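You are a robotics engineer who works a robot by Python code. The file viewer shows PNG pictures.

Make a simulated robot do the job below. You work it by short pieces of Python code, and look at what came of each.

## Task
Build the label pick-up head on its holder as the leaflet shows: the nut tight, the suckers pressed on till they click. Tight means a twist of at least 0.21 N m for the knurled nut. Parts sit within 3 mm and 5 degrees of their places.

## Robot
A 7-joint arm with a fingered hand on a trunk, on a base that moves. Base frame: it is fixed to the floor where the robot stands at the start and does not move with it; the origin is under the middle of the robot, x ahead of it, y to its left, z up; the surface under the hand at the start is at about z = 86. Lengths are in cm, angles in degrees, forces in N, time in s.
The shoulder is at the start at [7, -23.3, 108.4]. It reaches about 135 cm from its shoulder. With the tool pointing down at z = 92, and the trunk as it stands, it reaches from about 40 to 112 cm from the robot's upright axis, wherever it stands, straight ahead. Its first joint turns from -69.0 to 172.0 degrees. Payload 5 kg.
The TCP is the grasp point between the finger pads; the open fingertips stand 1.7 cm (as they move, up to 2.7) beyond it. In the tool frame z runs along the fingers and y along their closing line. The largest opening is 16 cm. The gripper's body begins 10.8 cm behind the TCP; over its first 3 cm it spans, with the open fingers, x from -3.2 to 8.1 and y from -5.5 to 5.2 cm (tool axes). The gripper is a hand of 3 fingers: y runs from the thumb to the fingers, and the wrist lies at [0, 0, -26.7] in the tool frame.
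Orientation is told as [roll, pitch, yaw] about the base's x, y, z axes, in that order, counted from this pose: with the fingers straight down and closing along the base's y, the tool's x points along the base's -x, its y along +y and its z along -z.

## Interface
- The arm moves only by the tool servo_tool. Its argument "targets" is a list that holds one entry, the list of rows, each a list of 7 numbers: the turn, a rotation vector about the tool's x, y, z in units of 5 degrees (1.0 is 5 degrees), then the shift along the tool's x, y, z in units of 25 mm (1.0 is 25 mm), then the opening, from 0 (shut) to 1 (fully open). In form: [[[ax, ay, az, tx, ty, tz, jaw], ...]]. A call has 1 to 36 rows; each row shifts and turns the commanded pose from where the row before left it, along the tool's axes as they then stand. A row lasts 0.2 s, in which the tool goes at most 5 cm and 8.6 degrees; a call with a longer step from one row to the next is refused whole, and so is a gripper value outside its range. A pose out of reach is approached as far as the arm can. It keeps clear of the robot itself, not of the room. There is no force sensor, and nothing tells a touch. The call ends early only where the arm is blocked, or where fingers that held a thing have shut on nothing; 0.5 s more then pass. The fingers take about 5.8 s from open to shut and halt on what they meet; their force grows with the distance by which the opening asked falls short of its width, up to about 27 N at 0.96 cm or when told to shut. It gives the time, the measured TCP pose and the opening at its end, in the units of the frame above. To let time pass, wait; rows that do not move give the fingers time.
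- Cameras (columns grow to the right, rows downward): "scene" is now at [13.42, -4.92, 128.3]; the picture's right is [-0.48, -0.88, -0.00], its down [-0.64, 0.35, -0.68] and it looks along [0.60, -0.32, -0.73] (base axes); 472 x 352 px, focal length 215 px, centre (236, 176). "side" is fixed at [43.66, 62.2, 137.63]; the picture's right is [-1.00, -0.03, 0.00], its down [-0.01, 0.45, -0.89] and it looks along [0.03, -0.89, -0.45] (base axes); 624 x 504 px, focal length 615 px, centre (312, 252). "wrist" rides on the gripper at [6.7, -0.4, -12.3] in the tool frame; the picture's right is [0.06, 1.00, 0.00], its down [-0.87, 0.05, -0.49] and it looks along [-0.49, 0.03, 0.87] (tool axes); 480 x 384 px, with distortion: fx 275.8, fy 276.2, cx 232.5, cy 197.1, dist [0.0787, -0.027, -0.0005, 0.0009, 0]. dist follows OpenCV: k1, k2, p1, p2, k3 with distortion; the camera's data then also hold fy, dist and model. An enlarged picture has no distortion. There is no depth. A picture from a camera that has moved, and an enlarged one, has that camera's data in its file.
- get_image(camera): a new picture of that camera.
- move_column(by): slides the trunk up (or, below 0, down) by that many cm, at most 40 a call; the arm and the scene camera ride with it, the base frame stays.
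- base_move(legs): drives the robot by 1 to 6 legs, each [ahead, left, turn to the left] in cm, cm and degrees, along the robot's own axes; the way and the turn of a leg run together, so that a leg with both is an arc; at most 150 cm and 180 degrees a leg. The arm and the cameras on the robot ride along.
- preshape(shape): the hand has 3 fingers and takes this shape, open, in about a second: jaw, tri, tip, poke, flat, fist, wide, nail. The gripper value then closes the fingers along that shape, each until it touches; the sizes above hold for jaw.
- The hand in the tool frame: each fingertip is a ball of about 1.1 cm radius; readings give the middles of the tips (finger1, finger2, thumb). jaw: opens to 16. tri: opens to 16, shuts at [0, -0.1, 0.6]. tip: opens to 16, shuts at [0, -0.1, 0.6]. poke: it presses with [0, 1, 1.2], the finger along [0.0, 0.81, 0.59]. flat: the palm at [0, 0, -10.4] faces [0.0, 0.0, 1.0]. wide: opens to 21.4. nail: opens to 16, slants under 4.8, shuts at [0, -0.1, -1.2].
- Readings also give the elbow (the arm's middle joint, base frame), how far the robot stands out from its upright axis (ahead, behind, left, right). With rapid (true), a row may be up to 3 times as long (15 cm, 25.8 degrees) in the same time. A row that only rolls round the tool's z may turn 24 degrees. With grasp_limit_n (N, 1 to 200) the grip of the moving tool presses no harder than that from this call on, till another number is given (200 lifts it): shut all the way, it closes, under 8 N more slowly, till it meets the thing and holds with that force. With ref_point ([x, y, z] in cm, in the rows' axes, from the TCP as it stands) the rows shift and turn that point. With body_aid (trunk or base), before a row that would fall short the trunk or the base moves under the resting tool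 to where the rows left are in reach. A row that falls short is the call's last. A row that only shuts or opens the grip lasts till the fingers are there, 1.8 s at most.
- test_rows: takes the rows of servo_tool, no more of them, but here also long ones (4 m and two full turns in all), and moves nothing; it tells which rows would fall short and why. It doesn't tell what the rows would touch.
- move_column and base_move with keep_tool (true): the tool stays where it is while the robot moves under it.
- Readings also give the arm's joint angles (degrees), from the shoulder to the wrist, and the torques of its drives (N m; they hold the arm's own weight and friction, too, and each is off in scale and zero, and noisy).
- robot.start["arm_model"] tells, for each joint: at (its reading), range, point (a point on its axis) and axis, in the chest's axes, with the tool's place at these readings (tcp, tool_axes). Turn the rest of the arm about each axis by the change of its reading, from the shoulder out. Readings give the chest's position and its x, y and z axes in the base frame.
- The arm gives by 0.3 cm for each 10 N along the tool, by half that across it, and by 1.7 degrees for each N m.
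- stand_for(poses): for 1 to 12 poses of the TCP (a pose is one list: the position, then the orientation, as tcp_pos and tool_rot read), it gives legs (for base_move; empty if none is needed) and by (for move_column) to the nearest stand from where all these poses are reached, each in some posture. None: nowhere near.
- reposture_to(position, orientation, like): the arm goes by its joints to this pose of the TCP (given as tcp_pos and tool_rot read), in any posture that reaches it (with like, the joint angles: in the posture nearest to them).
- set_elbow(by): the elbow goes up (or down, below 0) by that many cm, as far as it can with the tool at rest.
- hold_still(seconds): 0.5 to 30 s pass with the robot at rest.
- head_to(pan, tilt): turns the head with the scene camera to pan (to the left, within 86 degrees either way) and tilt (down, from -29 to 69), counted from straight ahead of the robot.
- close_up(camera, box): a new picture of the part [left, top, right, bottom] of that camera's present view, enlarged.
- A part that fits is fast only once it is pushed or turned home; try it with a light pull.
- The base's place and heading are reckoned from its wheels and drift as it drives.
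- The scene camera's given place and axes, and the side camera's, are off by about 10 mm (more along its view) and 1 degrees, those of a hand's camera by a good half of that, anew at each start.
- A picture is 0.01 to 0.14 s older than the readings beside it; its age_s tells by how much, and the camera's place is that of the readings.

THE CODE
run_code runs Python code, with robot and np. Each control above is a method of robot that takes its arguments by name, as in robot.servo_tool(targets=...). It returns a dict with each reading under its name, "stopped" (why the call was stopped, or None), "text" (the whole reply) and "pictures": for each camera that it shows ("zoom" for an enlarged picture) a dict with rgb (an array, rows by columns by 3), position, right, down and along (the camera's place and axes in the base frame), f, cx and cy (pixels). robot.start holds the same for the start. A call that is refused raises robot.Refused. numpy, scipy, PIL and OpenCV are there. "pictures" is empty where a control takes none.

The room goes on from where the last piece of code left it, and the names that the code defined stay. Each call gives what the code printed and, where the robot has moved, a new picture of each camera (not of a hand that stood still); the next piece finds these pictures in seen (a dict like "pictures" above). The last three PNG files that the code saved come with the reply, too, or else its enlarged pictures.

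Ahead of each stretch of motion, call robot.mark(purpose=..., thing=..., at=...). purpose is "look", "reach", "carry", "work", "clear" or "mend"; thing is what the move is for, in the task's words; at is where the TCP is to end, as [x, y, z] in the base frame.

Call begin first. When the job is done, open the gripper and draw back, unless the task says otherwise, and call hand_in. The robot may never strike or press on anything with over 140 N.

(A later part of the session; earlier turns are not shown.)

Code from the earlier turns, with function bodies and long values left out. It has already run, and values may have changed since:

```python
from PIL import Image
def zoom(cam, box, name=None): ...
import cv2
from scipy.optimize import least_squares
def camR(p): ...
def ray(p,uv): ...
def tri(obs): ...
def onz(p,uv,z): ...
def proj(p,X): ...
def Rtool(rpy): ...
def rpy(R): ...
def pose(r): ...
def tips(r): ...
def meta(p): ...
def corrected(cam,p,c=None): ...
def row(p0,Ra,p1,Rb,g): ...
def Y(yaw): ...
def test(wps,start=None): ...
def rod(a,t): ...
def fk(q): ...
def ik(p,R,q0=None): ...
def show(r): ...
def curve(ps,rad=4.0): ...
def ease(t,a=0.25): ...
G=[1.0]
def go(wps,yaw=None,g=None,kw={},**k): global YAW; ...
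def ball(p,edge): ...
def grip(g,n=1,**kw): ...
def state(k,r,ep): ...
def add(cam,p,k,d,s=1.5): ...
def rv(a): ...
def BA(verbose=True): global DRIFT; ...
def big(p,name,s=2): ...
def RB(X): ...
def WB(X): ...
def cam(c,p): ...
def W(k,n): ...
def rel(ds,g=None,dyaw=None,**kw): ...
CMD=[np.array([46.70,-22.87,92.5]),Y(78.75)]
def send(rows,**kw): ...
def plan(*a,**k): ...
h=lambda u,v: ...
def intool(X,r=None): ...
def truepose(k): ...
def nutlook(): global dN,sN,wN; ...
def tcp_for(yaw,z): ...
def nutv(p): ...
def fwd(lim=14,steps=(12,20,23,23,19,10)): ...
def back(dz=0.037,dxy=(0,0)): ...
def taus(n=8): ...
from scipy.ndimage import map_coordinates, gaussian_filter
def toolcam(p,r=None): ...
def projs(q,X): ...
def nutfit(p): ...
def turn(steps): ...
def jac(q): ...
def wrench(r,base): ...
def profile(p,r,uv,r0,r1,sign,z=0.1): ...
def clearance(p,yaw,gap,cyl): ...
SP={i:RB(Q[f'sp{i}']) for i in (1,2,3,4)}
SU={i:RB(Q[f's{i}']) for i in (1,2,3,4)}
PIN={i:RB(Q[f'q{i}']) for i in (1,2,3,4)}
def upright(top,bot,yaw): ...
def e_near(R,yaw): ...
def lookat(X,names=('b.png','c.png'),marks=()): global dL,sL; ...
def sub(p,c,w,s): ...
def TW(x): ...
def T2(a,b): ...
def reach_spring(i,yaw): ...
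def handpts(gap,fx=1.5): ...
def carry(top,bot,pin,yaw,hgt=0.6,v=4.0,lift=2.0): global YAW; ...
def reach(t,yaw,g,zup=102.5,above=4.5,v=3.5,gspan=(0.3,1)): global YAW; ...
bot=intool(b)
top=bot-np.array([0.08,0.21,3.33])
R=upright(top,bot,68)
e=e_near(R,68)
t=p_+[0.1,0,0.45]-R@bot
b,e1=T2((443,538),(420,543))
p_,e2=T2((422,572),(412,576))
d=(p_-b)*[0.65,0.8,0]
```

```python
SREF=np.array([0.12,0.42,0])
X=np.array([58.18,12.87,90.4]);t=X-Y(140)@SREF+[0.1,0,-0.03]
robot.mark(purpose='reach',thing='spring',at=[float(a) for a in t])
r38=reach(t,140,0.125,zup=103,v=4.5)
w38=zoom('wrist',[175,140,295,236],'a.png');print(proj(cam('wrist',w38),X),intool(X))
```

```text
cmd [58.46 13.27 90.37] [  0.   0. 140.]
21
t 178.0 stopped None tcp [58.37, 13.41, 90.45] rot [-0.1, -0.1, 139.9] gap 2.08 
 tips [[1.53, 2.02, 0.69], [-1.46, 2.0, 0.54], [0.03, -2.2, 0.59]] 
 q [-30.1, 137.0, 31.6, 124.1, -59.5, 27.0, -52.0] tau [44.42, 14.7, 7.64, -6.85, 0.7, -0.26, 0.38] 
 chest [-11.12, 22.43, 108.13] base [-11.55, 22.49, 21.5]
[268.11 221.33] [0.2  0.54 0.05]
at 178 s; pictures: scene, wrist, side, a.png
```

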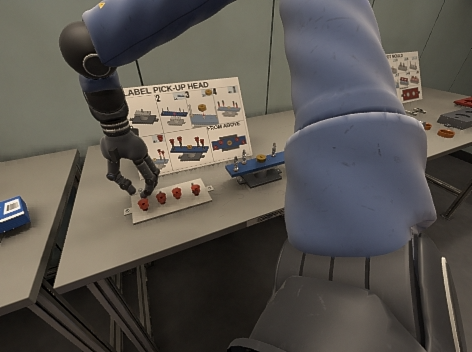

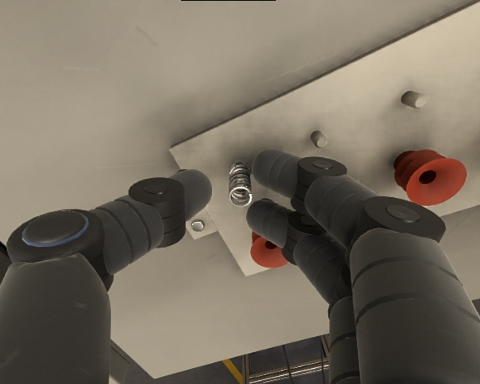

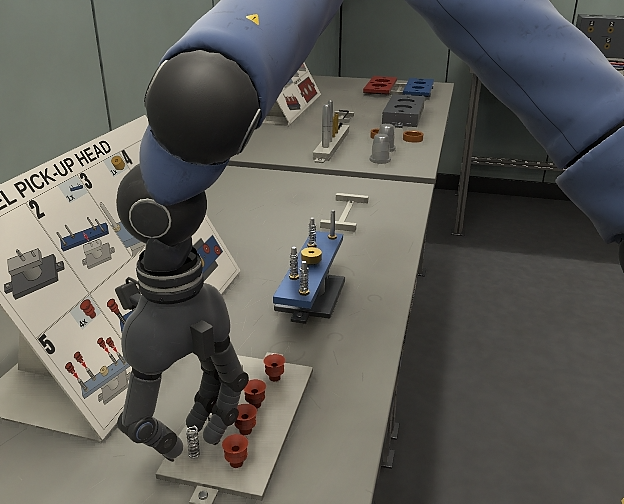

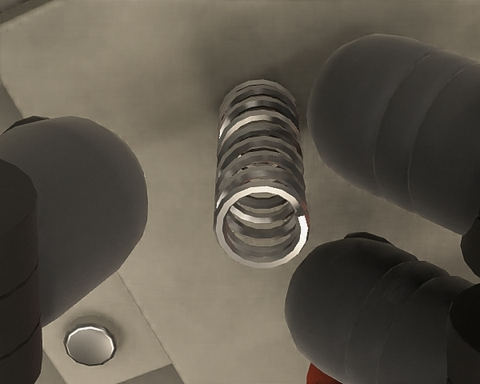

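```python
r39=send([[0,0,0,0,0.08/2.5,0,G[0]],[0,0,0,0,0,0,0.0]],grasp_limit_n=4);G[0]=0.0;show(r39)
w39=zoom('wrist',[175,140,295,236],'a.png')
```

```text
cmd [58.41 13.21 90.37] [  0.   0. 140.]
t 179.6 stopped None tcp [58.26, 13.47, 90.38] rot [-0.1, -0.1, 139.9] gap 0.04 
 tips [[1.52, 0.66, 0.61], [-1.44, 0.95, 0.61], [0.01, -1.07, 0.42]] 
 q [-30.1, 137.0, 31.6, 124.2, -59.5, 27.0, -51.9] tau [44.68, 14.59, 6.83, -7.42, 0.61, -0.23, 0.39] 
 chest [-11.13, 22.43, 108.13] base [-11.55, 22.49, 21.5]
at 180 s; pictures: scene, wrist, side, a.png
```

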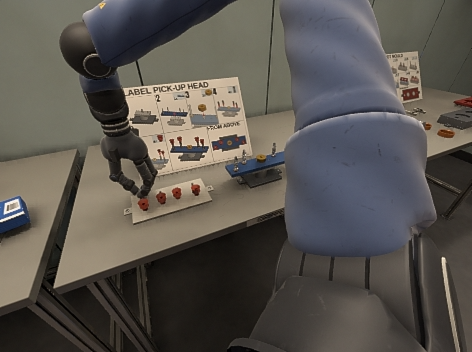

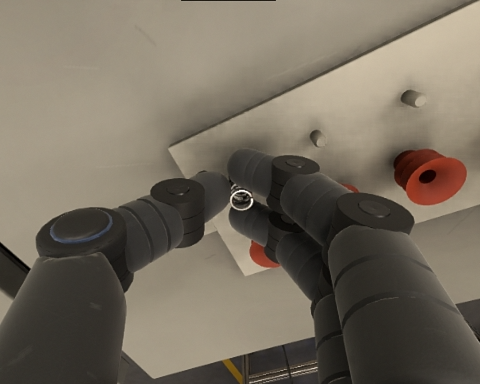

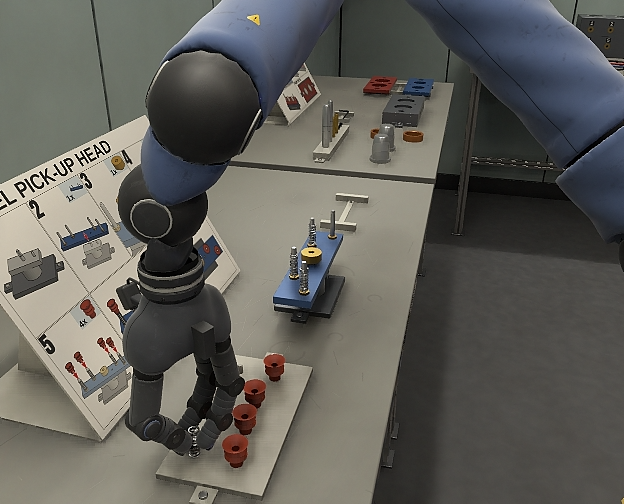

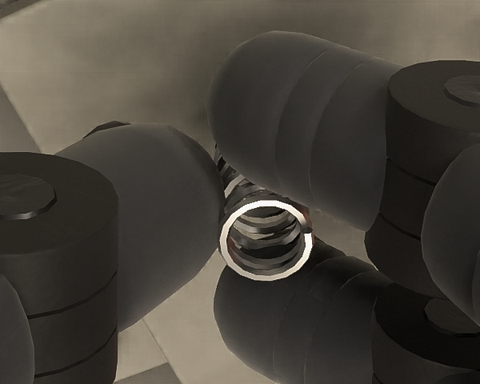

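```python
top,bot=np.array([0.0,0.58,-0.1]),np.array([0.08,0.53,3.25])
robot.mark(purpose='carry',thing='spring',at=[44.1,-32.0,96.0])
r40=carry(top,bot,1,92,hgt=0.75,v=4.6)
lookat(PIN[1]+[0,0,1.5],marks=[PIN[1],TW(bot),TW(top)])
w40=zoom('wrist',[175,140,295,236],'a.png')
```

```text
cmd [ 44.12 -31.97 101.32] [ 0.86 -1.37 91.99]
22
t 184.4 stopped None tcp [43.75, -32.03, 101.31] rot [0.8, -1.2, 92.0] gap 0.0 
 tips [[1.52, 0.66, 0.61], [-1.44, 0.95, 0.61], [0.01, -1.07, 0.42]] 
 q [31.8, 136.1, -33.0, 121.6, -74.6, 37.0, -59.9] tau [-0.39, 24.25, 7.19, -8.02, 0.74, -0.28, 0.4] 
 chest [-11.53, 22.17, 108.28] base [-11.55, 22.49, 21.5]
pred [ 43.42 -32.03  97.33] side [417. 572.] scene [401. 573.]
pred [ 43.18 -32.06  98.07] side [446. 497.] scene [435. 507.]
pred [ 43.17 -32.05 101.42] side [454. 158.] scene [483. 155.]
at 184 s; pictures: scene, wrist, side, b.png, c.png, a.png
```

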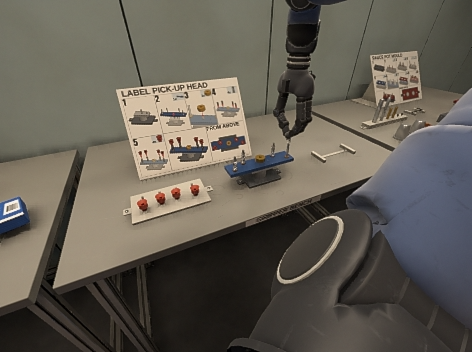

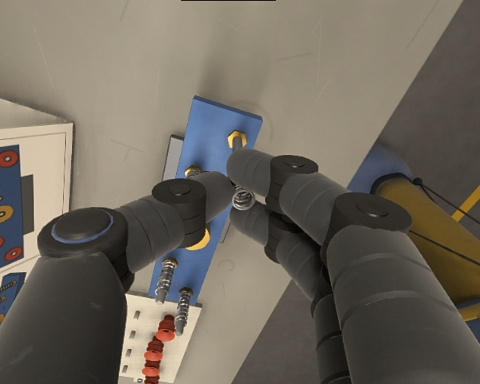

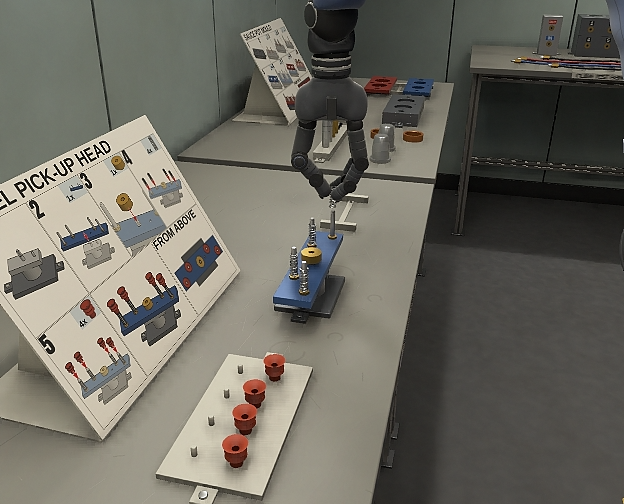

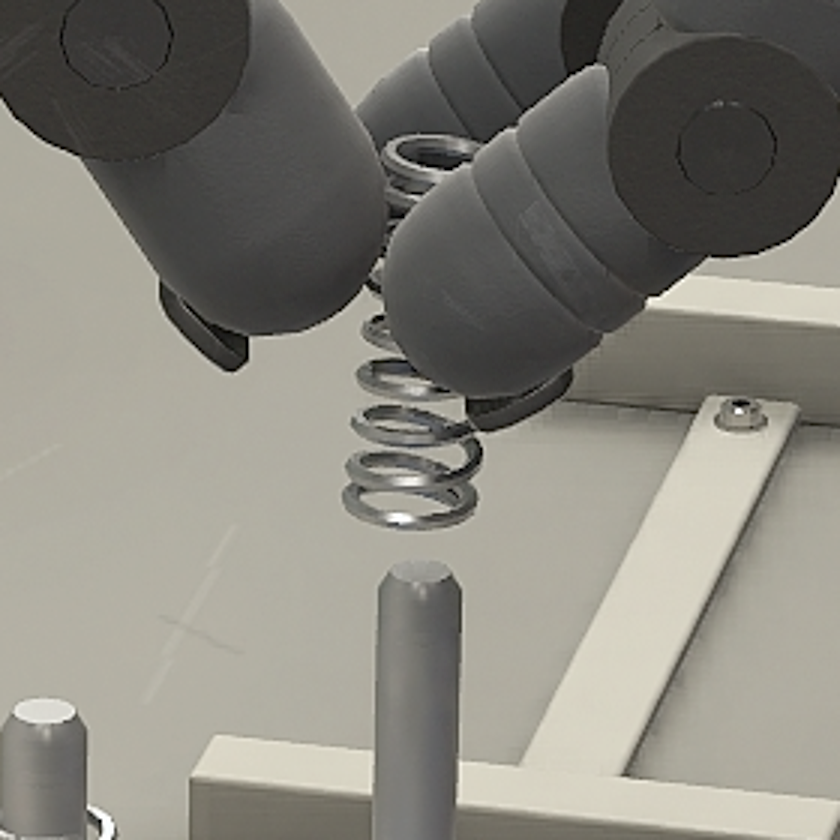

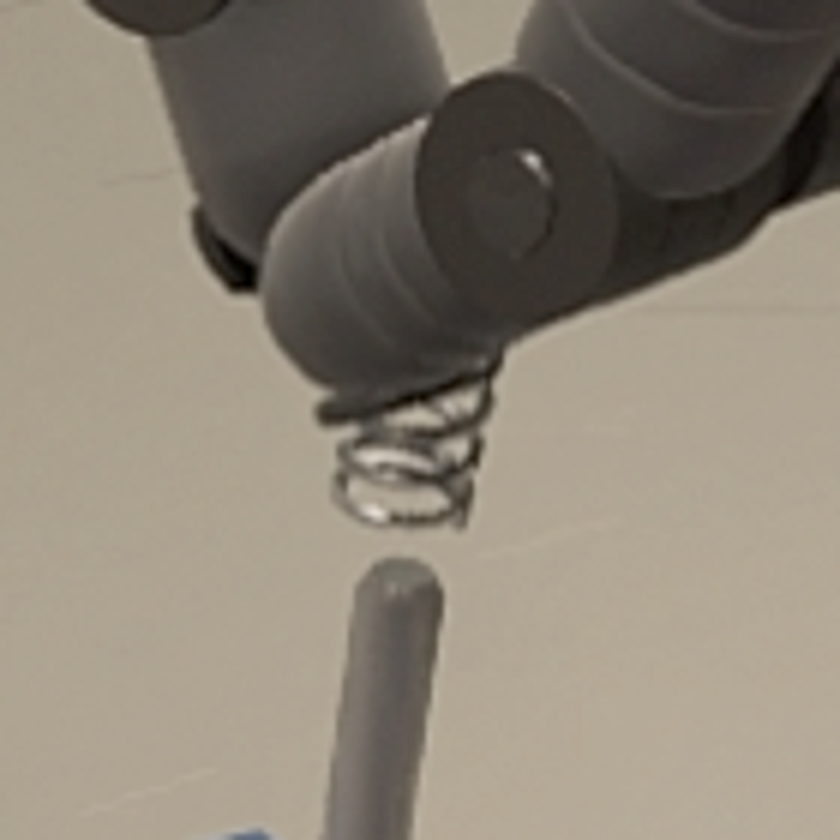

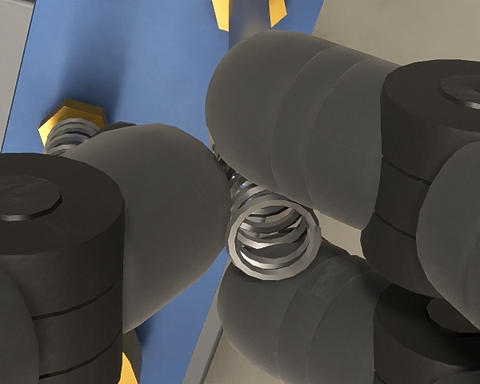

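```python
b,e1=T2((410,499),(403,497));p_,e2=T2((420,571),(400,572));print(b,e1,p_,e2,p_-b)
tp,e=tri([(cam('side',dL),(450,163)),(cam('wrist',w40),(274,238))]);print(tp,e)
bot=intool(b);top=intool(tp);print(top,bot)
R=upright(top,bot,92);e=e_near(R,92);t=p_+[0.2,0.03,0.4]-R@bot
r41=go([t],e[2],None,rp=e[:2],v=0.3,w=2.5)
lookat(PIN[1]+[0,0,1.5],marks=[PIN[1],TW(bot),TW(top)])
```

```text
[ 43.5  -32.01  98.06] 0.006 [ 43.4  -31.98  97.36] 0.004 [-0.11  0.03 -0.7 ]
[ 43.22 -31.97 101.4 ] [0.008104753034056911, 0.008104753034066287]
[-0.08  0.53 -0.08] [0.04 0.2  3.25]
cmd [ 44.12 -32.01 100.98] [ 5.64 -2.07 91.9 ]
2 rows
t 185.2 stopped None tcp [43.95, -32.02, 101.02] rot [5.7, -2.0, 91.7] gap 0.0 
 tips [[1.52, 0.66, 0.61], [-1.44, 0.95, 0.61], [0.01, -1.07, 0.42]] 
 q [25.1, 138.1, -32.9, 119.2, -72.5, 41.2, -61.4] tau [3.78, 25.72, 6.64, -7.8, 0.4, -0.16, 0.39] 
 chest [-11.35, 22.17, 108.23] base [-11.55, 22.49, 21.4]
pred [ 43.42 -32.03  97.33] side [417. 572.] scene [398. 575.]
pred [ 43.43 -31.97  97.8 ] side [418. 527.] scene [400. 529.]
pred [ 43.43 -31.96 101.16] side [425. 188.] scene [448. 178.]
at 185 s; pictures: scene, wrist, side, b.png, c.png
```

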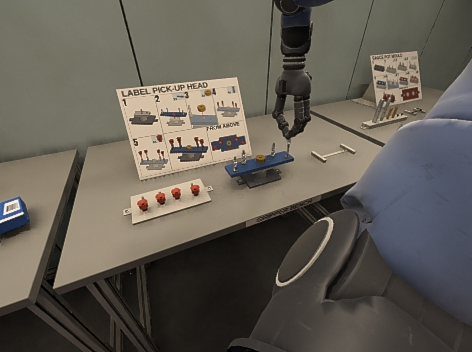

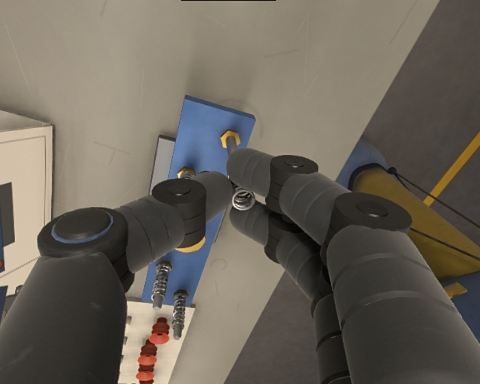

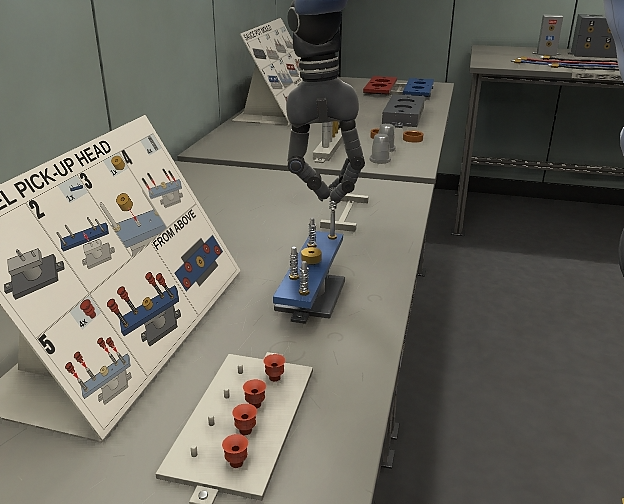

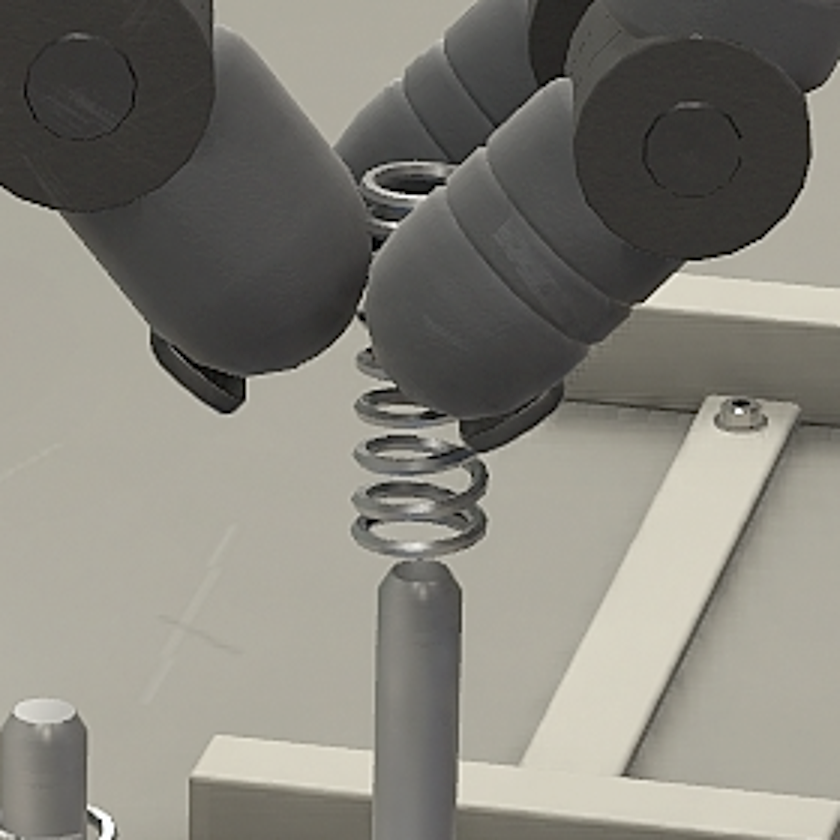

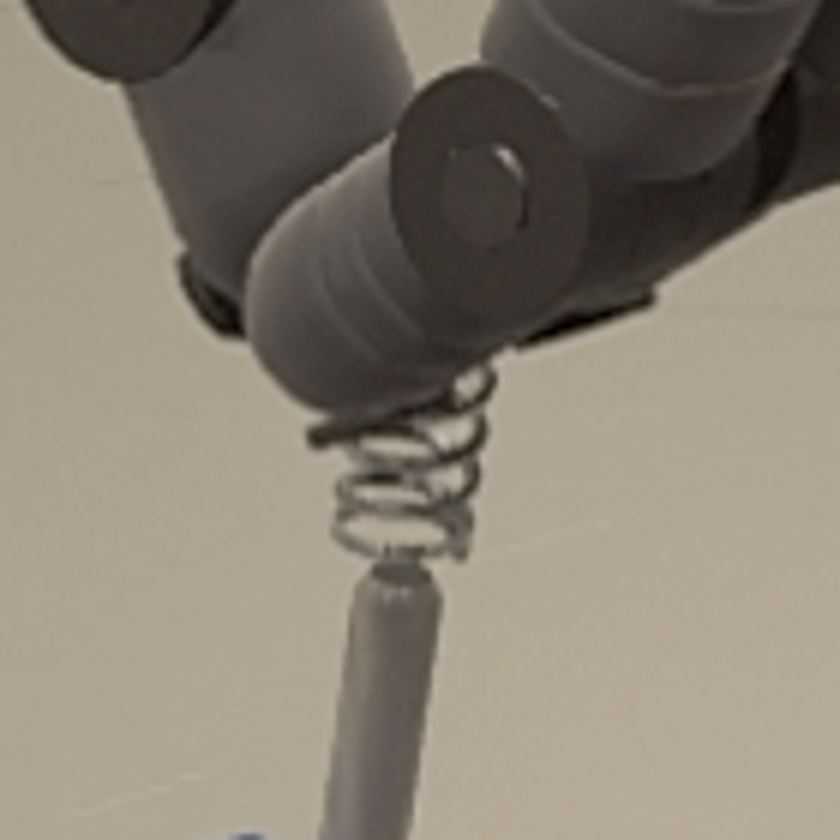

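```python
r42=rel([[0,0,-0.15],[0,0,-0.25],[0,0,-0.3],[0,0,-0.45],[-0.02,0,-0.7],[-0.02,0,-0.85],[0,0,-0.85],[0,0,-0.75],[0,0,-0.4],[0,0,-0.2]])
lookat(PIN[1]+[0,0,-2],marks=[PIN[1]])
```

```text
cmd [ 44.08 -32.    96.08] [ 5.64 -2.07 91.9 ]
t 187.5 stopped None tcp [43.99, -32.05, 96.19] rot [5.6, -2.0, 91.8] gap 0.0 
 tips [[1.52, 0.66, 0.61], [-1.44, 0.95, 0.61], [0.02, -1.13, 0.5]] 
 q [26.1, 134.8, -36.0, 121.5, -70.4, 36.5, -58.8] tau [2.94, 25.94, 6.24, -7.13, 0.21, -0.04, 0.42] 
 chest [-11.25, 22.12, 108.23] base [-11.55, 22.49, 21.5]
pred [ 43.42 -32.03  97.33] side [426. 224.] scene [452. 223.]
at 188 s; pictures: scene, wrist, side, b.png, c.png
```

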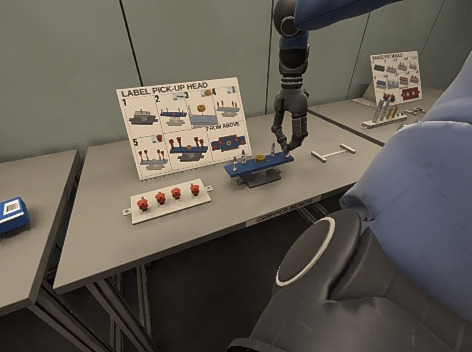

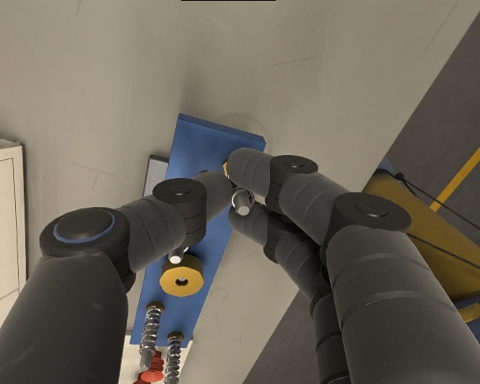

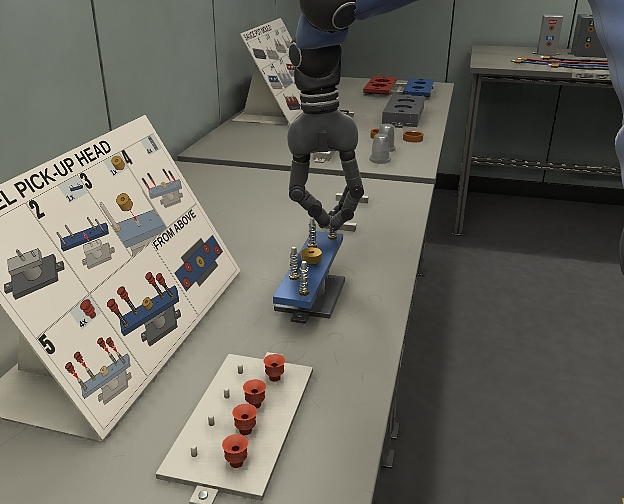

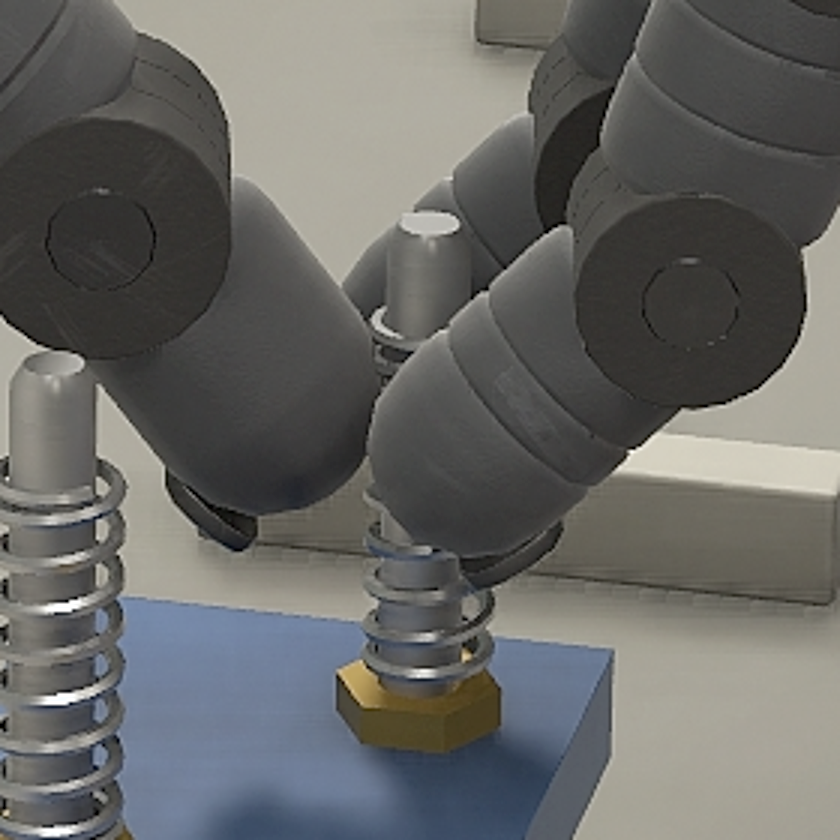

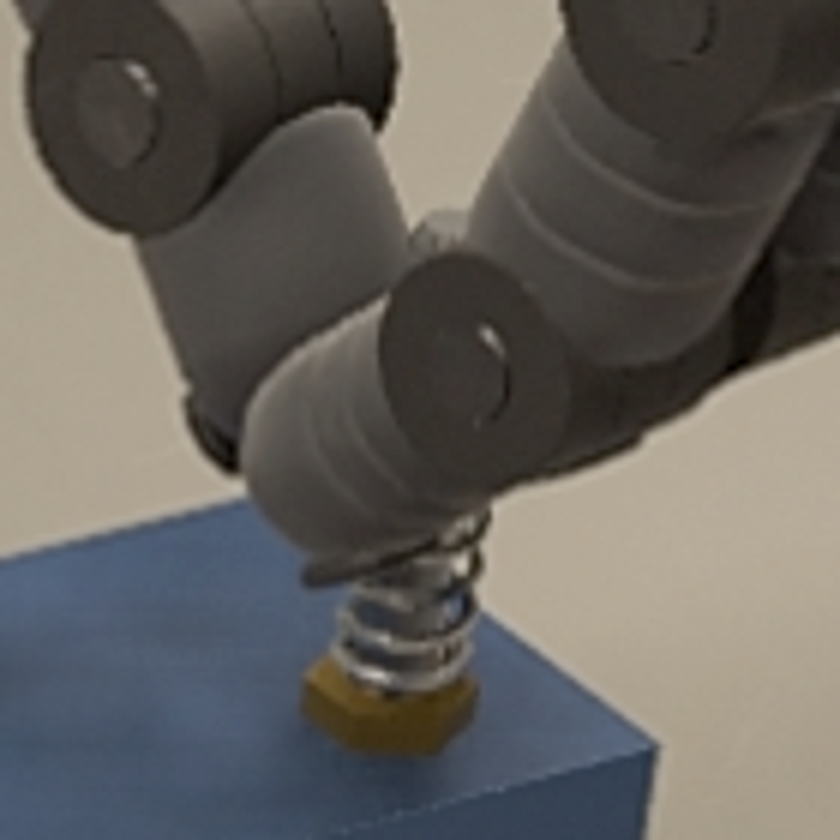

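```python
robot.mark(purpose='clear',thing='spring',at=[44.1,-32.0,101])
r=grip(0.135)
UREF=np.array([0.0,0.26,0])
for i in (4,3,2,1):
    cyl=[(SU[j],1.4,89.7) for j in SU if j<i]+[(SP[j],.45,88.1) for j in SP]
    print('su',i,[(y,clearance(np.r_[SU[i][:2],88.87]-Y(y)@UREF,y,3.3,cyl)) for y in range(90,141,10)])
X=SU[4]+[0.03,0,0];t=X-Y(118)@UREF+[0.1,0,0];t[2]=91.5
robot.mark(purpose='reach',thing='sucker',at=[float(t[0]),float(t[1]),88.9])
p=CMD[0]
r43=go([[p[0],p[1],102.5],[49,-7,101.5],t+[0,0,4.5],t],118,0.21,turn=(0.25,0.9),gspan=(0.25,1),v=4)
w43=zoom('wrist',[165,115,305,227],'a.png');print(proj(cam('wrist',w43),SU[4]),intool(SU[4]))
d43=zoom('side',[260,200,385,301],'b.png')
```

```text
cmd [ 44.08 -32.    96.08] [ 5.64 -2.07 91.9 ]
t 188.5 stopped None tcp [43.96, -32.06, 96.2] rot [5.6, -2.0, 91.7] gap 2.18 
 tips [[1.46, 2.05, 0.58], [-1.56, 2.1, 0.63], [0.01, -2.33, 0.44]] 
 q [26.2, 134.8, -36.0, 121.5, -70.4, 36.5, -58.8] tau [2.43, 26.28, 6.44, -7.53, 0.43, -0.09, 0.43] 
 chest [-11.26, 22.13, 108.23] base [-11.55, 22.49, 21.5]
su 4 [(90, 0.1), (100, 0.5), (110, 1.0), (120, 1.0), (130, 0.3), (140, -0.4)]
su 3 [(90, -0.1), (100, 0.4), (110, 1.0), (120, 0.9), (130, 0.5), (140, -0.1)]
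su 2 [(90, -0.2), (100, 0.2), (110, 0.7), (120, 1.3), (130, 1.0), (140, 0.4)]
su 1 [(90, 0.2), (100, 0.6), (110, 1.1), (120, 1.7), (130, 2.2), (140, 2.8)]
cmd [50.8  -0.64 91.5 ] [  0.   0. 118.]
15 rows
t 191.9 stopped None tcp [50.59, -0.67, 91.51] rot [0.2, -0.3, 117.9] gap 3.36 
 tips [[1.47, 2.76, 0.6], [-1.45, 2.73, 0.6], [-0.04, -2.9, 0.51]] 
 q [-7.2, 131.2, 9.0, 134.7, -58.7, 27.4, -38.1] tau [28.46, 20.93, 6.35, -6.73, 0.67, -0.38, 0.37] 
 chest [-11.26, 22.24, 108.37] base [-11.55, 22.49, 21.5]
[238.86 218.64] [0.02 0.17 1.84]
at 192 s; pictures: scene, wrist, side, a.png, b.png
```

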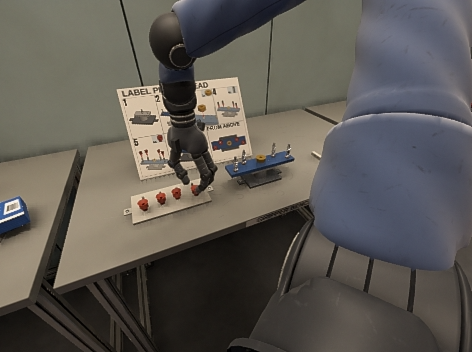

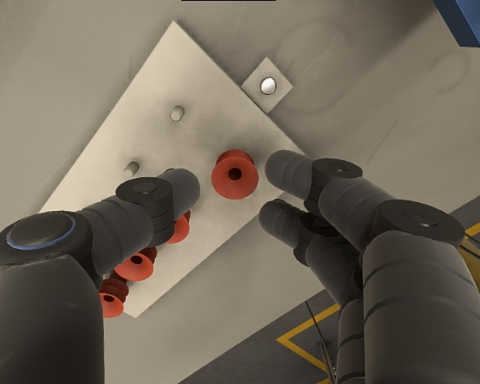

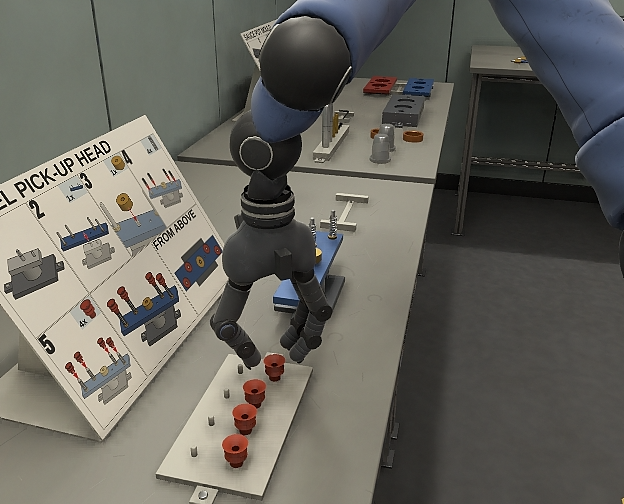

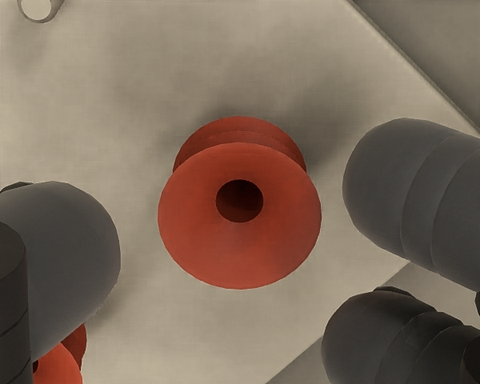

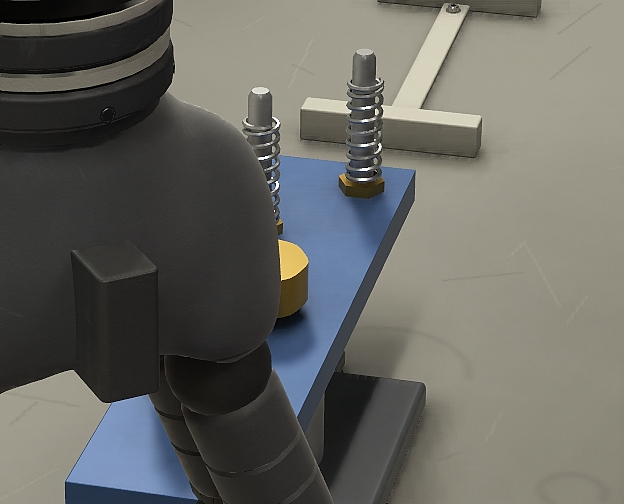

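```python
r44=rel([[-0.04,0.08,-0.6],[0,0,-0.8],[0,0,-0.7],[0,0,-0.4],[0,0,-0.18]])
w44=zoom('wrist',[165,145,305,257],'b.png')
r45=grip(0.03,grasp_limit_n=16)
w45=zoom('wrist',[165,145,305,257],'a.png')
lookat(SU[4]+[0,0,-1],names=('c.png','d.png'),marks=[SU[4]])
Image.fromarray(np.hstack([w44['rgb'],w45['rgb']])).save('a.png')
```

```text
cmd [50.78 -0.57 88.82] [  0.   0. 118.]
t 193.3 stopped None tcp [50.6, -0.55, 88.8] rot [0.2, -0.3, 117.8] gap 3.36 
 tips [[1.47, 2.76, 0.6], [-1.45, 2.73, 0.6], [-0.04, -2.9, 0.51]] 
 q [-9.9, 130.2, 8.6, 135.3, -57.6, 23.9, -37.5] tau [29.06, 22.11, 6.18, -5.4, 0.72, -0.33, 0.28] 
 chest [-11.26, 22.24, 108.37] base [-11.55, 22.49, 21.5]
cmd [50.78 -0.57 88.82] [  0.   0. 118.]
t 194.4 stopped None tcp [50.61, -0.54, 88.81] rot [0.2, -0.3, 117.8] gap 1.65 
 tips [[1.56, 1.94, 0.61], [-1.46, 1.56, 0.54], [-0.05, -1.76, 0.41]] 
 q [-9.9, 130.2, 8.6, 135.3, -57.6, 23.9, -37.5] tau [28.47, 21.93, 5.55, -5.72, 0.53, -0.15, 0.32] 
 chest [-11.26, 22.24, 108.37] base [-11.55, 22.49, 21.5]
pred [50.44 -0.76 89.67] side [418. 309.] scene [409. 330.]
at 194 s; pictures: scene, wrist, side, c.png, d.png, a.png
```

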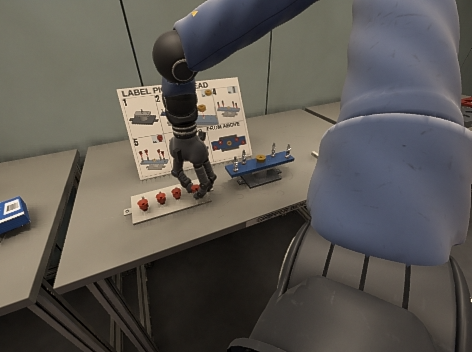

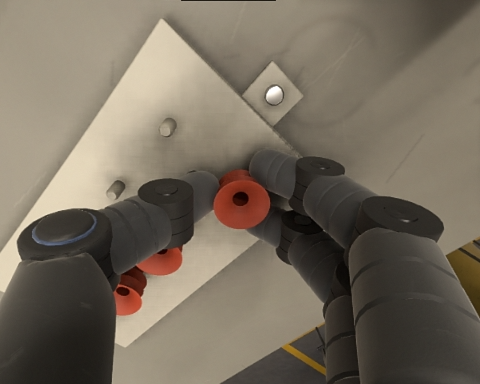

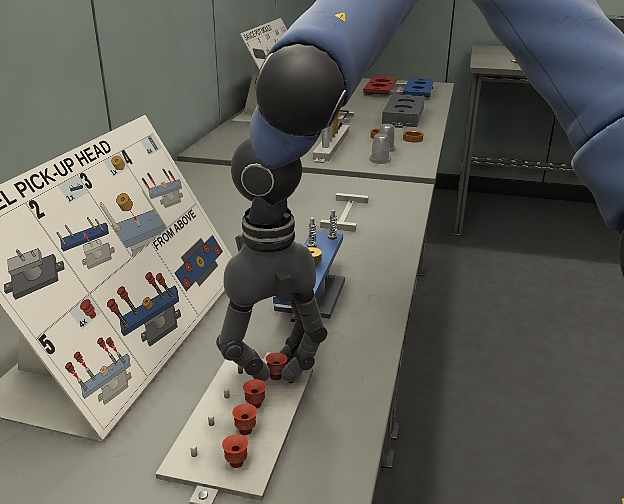

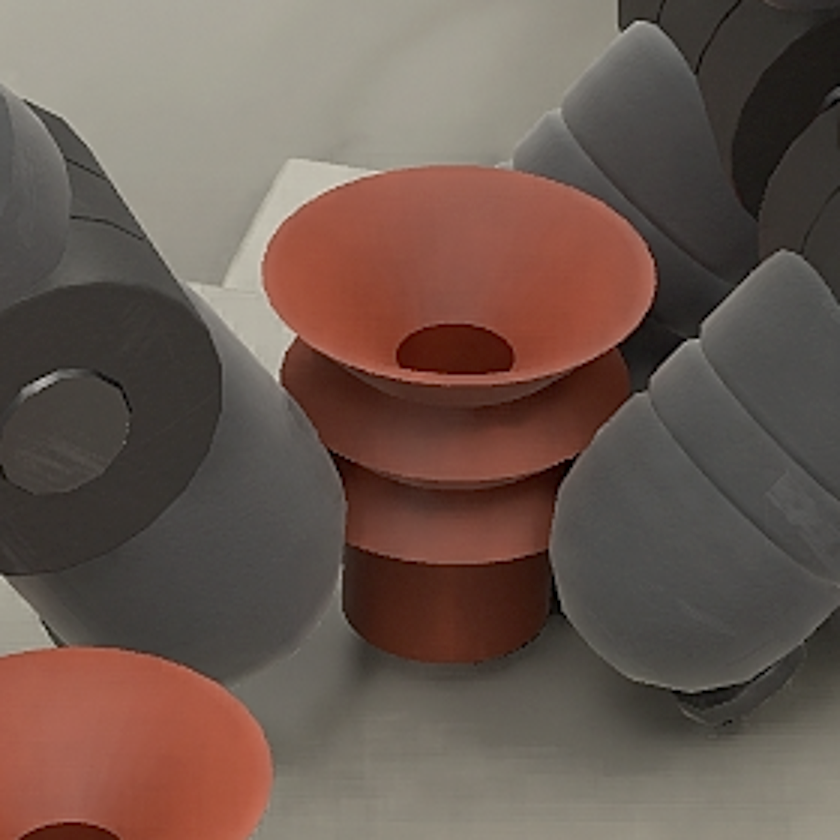

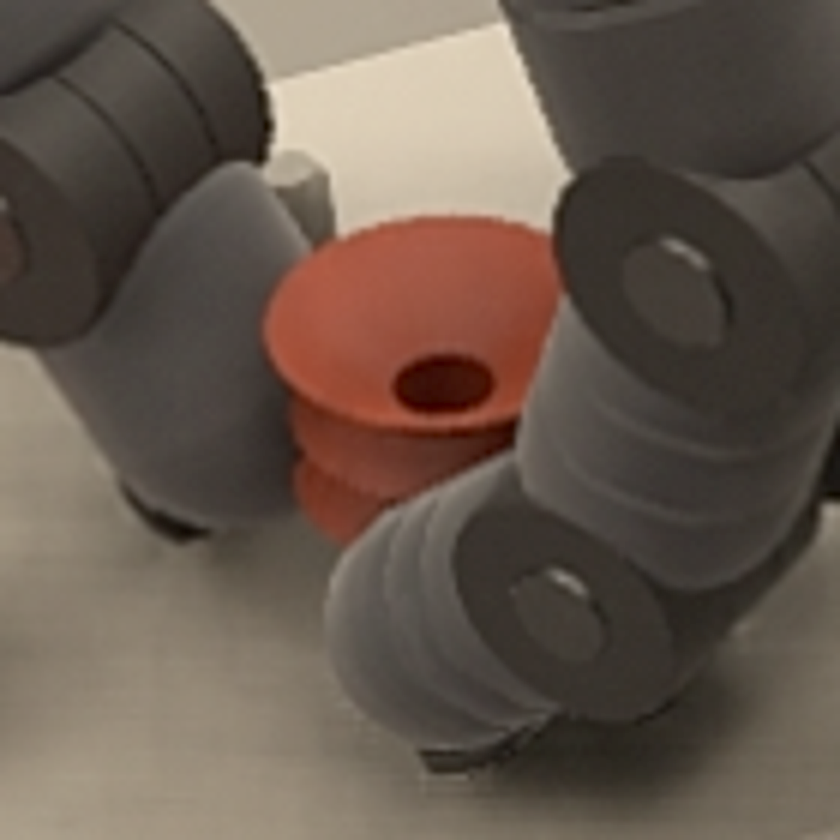

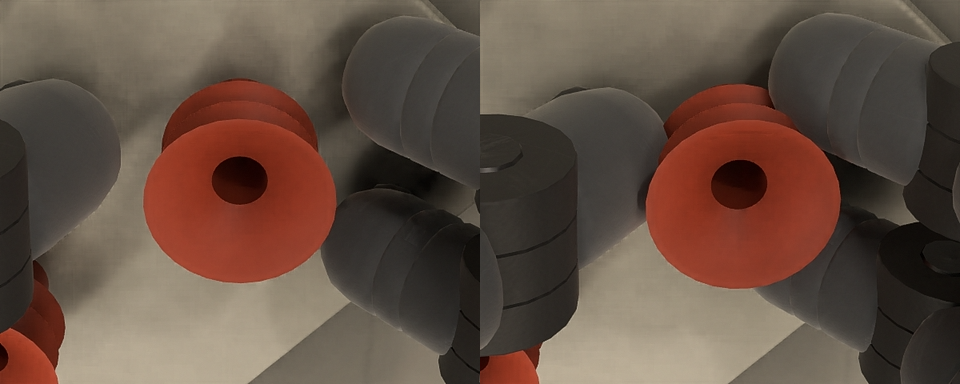

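```python
def circ(c,a,r,hh,n=72):
    a=a/np.linalg.norm(a);u=np.cross(a,[1,0,0]);u/=np.linalg.norm(u);v=np.cross(a,u);t=np.linspace(0,2*np.pi,n,endpoint=False)[:,None]
    return c+a*hh+r*(np.cos(t)*u+np.sin(t)*v)
def suckfit(views,c0,a0=(0,0,1),save='f.png'):
    # views: list of (camname,pic); returns rim centre and up axis (base frame)
    qs=[cam(c,p) for c,p in views];Is=[]
    for c,p in views:
        s=p['f']/np.linalg.norm(cam(c,p)['position']-c0)
        Is.append((gaussian_filter(p['rgb'].astype(float),(s*0.012,s*0.012,0)),s))
    x=np.r_[c0,a0[0]/a0[2],a0[1]/a0[2],1.41,0.43,-0.72,np.zeros(2*len(views))]
    def model(x,i):
        a=np.array([x[3],x[4],1.]);return [projs(qs[i],circ(x[:3],a,r,hh))+x[8+2*i:10+2*i]*Is[i][1] for r,hh in ((x[5],0),(x[6],x[7]))]
    for rad in (0.2,0.12,0.07,0.04):
        E=[]
        for i in range(len(views)):
            I,s=Is[i]
            for U in model(x,i):
                T=np.roll(U,-1,0)-np.roll(U,1,0);N=np.c_[T[:,1],-T[:,0]];N/=np.linalg.norm(N,axis=1)[:,None]
                d=np.linspace(-rad,rad,41)*s;Pp=U[:,None]+N[:,None]*d[None,:,None]
                V=np.stack([map_coordinates(I[...,k],[Pp[...,1],Pp[...,0]],order=1,mode='nearest') for k in range(3)],-1)
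                g=np.linalg.norm(np.gradient(V,axis=1),axis=-1)*np.exp(-(d/s/rad)**2*0.7);E.append((U+N*d[g.argmax(1)][:,None],N))
        def res(x):
            r=[];k=0
            for i in range(len(views)):
                for U in model(x,i): r.append(((U-E[k][0])*E[k][1]).sum(1)/Is[i][1]/0.012);k+=1
                r.append(x[8+2*i:10+2*i]/{'side':0.003,'scene':0.01,'wrist':0.1}[views[i][0]])
            r.append((x[5:8]-[1.41,.43,-.72])/0.03)
            return np.concatenate(r)
        x=least_squares(res,x,loss='cauchy').x
    ims=[]
    for i,(c,p) in enumerate(views):
        im=p['rgb'].copy();a=np.array([x[3],x[4],1.])
        for U in model(x,i)+[projs(qs[i],circ(x[:3],a,0.73,-2.85))+x[8+2*i:10+2*i]*Is[i][1]]:
            for u in U[::2]: cv2.circle(im,(int(round(u[0])),int(round(u[1]))),1 if c=='wrist' else 2,(0,255,255),-1)
        ims.append(cv2.resize(im,(int(im.shape[1]*560/im.shape[0]),560),interpolation=cv2.INTER_AREA))
    if save: Image.fromarray(np.hstack(ims)).save(save)
    a=np.array([x[3],x[4],1.]);a/=np.linalg.norm(a)
    print('rim',x[:3],'tilt deg',np.degrees(x[3:5]),'shape',x[5:8],'offs',x[8:],'bottom',x[:3]-2.85*a)
    return x[:3],a
c0,_=T2((460,275),(434,323))
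c,a=suckfit([('side',dL),('scene',sL),('wrist',w45)],c0)
top=intool(c);bot=intool(c-2.85*a);print(top,bot)
```

```text
rim [50.27 -0.96 89.84] tilt deg [-2.66 -3.78] shape [ 1.4   0.42 -0.7 ] offs [ 0.1   0.   -0.    0.03  0.    0.02] bottom [50.4  -0.78 87.  ]
[ 0.21  0.5  -1.03] [0.12 0.29 1.81]
at 194 s; pictures: f.png
```

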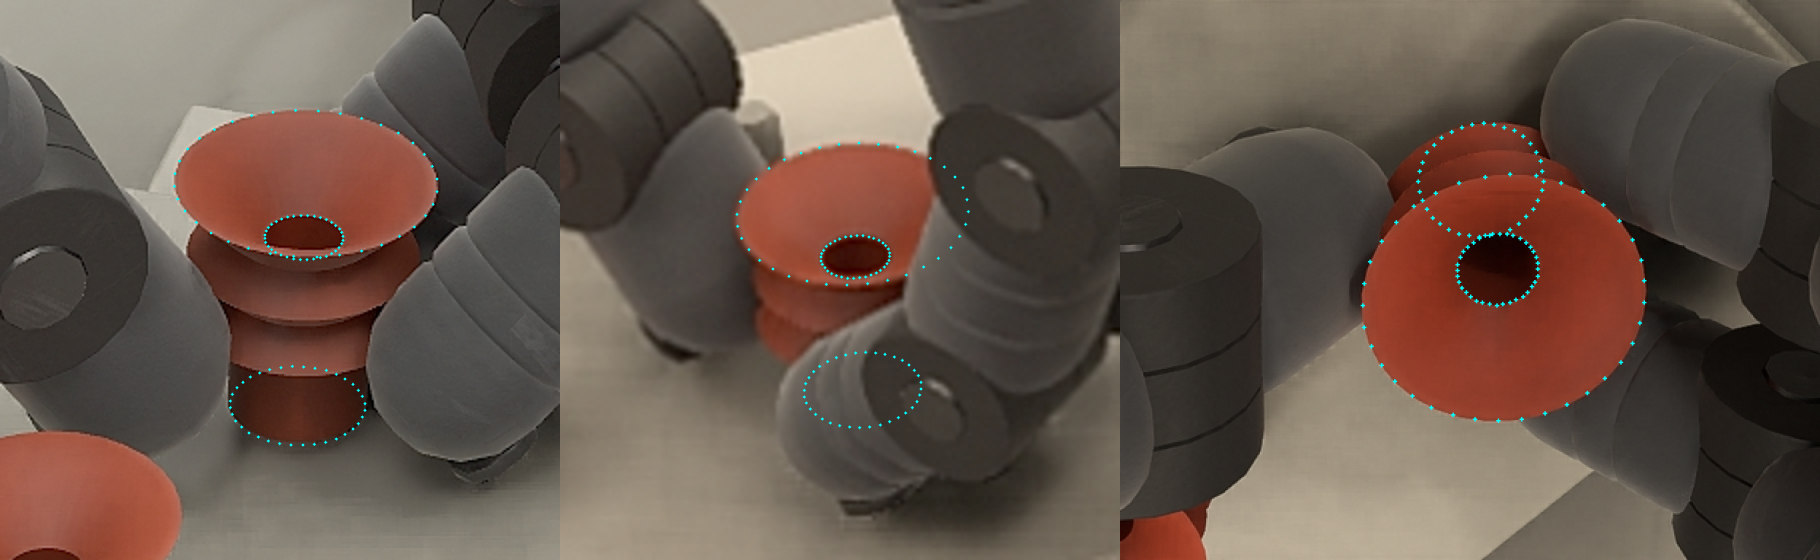

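```python
import inspect
def suckfit(views,c0,a0=(0,0,1),save='f.png',quiet=False):
    qs=[cam(c,p) for c,p in views];Is=[]
    for c,p in views:
        s=p['f']/np.linalg.norm(cam(c,p)['position']-c0)
        Is.append((gaussian_filter(p['rgb'].astype(float),(s*0.012,s*0.012,0)),s))
    x=np.r_[c0,a0[0]/a0[2],a0[1]/a0[2],1.40,0.42,-0.70,np.zeros(2*len(views))]
    def model(x,i):
        a=np.array([x[3],x[4],1.]);return [projs(qs[i],circ(x[:3],a,r,hh))+x[8+2*i:10+2*i]*Is[i][1] for r,hh in ((x[5],0),(x[6],x[7]))]
    for rad in (0.3,0.22,0.15,0.1,0.07,0.04):
        E=[]
        for i in range(len(views)):
            I,s=Is[i]
            for U in model(x,i):
                T=np.roll(U,-1,0)-np.roll(U,1,0);N=np.c_[T[:,1],-T[:,0]];N/=np.linalg.norm(N,axis=1)[:,None]
                d=np.linspace(-rad,rad,41)*s;Pp=U[:,None]+N[:,None]*d[None,:,None]
                V=np.stack([map_coordinates(I[...,k],[Pp[...,1],Pp[...,0]],order=1,mode='nearest') for k in range(3)],-1)
                V=np.stack([V[...,0]*0.6,(V[...,0]-V[...,1])*1.5],-1)
                g=np.linalg.norm(np.gradient(V,axis=1),axis=-1)*np.exp(-(d/s/rad)**2*0.7);E.append((U+N*d[g.argmax(1)][:,None],N))
        sc=max(0.012,rad/4)
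        def res(x):
            r=[];k=0
            for i in range(len(views)):
                for U in model(x,i):
                    e=((U-E[k][0])*E[k][1]).sum(1)/Is[i][1]/sc;r.append(np.sign(e)*np.sqrt(np.log1p(e*e)));k+=1
                r.append(x[8+2*i:10+2*i]/{'side':0.003,'scene':0.015,'wrist':0.1}[views[i][0]])
            r.append((x[5:8]-[1.40,.42,-.70])/0.01)
            return np.concatenate(r)
        x=least_squares(res,x).x
    ims=[]
    for i,(c,p) in enumerate(views):
        im=p['rgb'].copy();a=np.array([x[3],x[4],1.])
        for U in model(x,i)+[projs(qs[i],circ(x[:3],a,0.73,-2.85))+x[8+2*i:10+2*i]*Is[i][1]]:
            for u in U[::3]: cv2.circle(im,(int(round(u[0])),int(round(u[1]))),1 if c=='wrist' else 2,(0,255,255),-1)
        ims.append(cv2.resize(im,(int(im.shape[1]*560/im.shape[0]),560),interpolation=cv2.INTER_AREA))
    if save: Image.fromarray(np.hstack(ims)).save(save)
    a=np.array([x[3],x[4],1.]);a/=np.linalg.norm(a)
    print('rim',x[:3],'tilt deg',np.degrees(x[3:5]),'offs',x[8:],'bottom',x[:3]-2.85*a,'rim in tool',intool(x[:3]))
    return x[:3],a
def sucklook(top,bot,pin):
    global wL
    lookat(TW(bot)+[0,0,0.8],names=('/tmp/b.png','/tmp/c.png'),marks=[PIN[pin]])
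    wL=zoom('wrist',[165,145,305,257])
    return suckfit([('side',dL),('scene',sL),('wrist',wL)],TW(top),TW(top)-TW(bot))
c,a=suckfit([('side',dL),('scene',sL),('wrist',w45)],c0,save=None)
top=intool(c);bot=intool(c-2.85*a);print(top,bot)
BIAS=np.array([0.17,0,0])
robot.mark(purpose='carry',thing='sucker',at=[49.4,-17.6,98.0])
r46=carry(top,bot,3,120,hgt=0.6)
c,a=sucklook(top,bot,3)
```

```text
rim [50.17 -0.92 89.87] tilt deg [-2.52 -3.94] offs [ 0.    0.   -0.   -0.01 -0.06 -0.07] bottom [50.29 -0.73 87.03] rim in tool [ 0.13  0.57 -1.06]
[ 0.13  0.57 -1.06] [0.03 0.36 1.78]
cmd [ 49.55 -17.52  99.69] [  4.26   2.   120.07]
14
t 197.6 stopped None tcp [49.29, -17.51, 99.65] rot [4.3, 2.0, 120.1] gap 1.65 
 tips [[1.56, 1.94, 0.61], [-1.46, 1.56, 0.54], [-0.05, -1.76, 0.41]] 
 q [12.5, 133.0, -9.9, 127.1, -72.0, 35.6, -66.2] tau [14.16, 25.11, 6.48, -8.5, 0.36, -0.22, 0.47] 
 chest [-11.36, 22.06, 108.24] base [-11.55, 22.49, 21.5]
pred [ 49.   -17.84  97.34] side [410. 570.] scene [415. 559.]
rim [ 48.96 -17.9  100.81] tilt deg [ 0.82 -0.75] offs [ 0.   -0.   -0.01 -0.01  0.05 -0.06] bottom [ 48.92 -17.86  97.96] rim in tool [ 0.21  0.57 -1.11]
at 198 s; pictures: scene, wrist, side, b.png, c.png, f.png
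```

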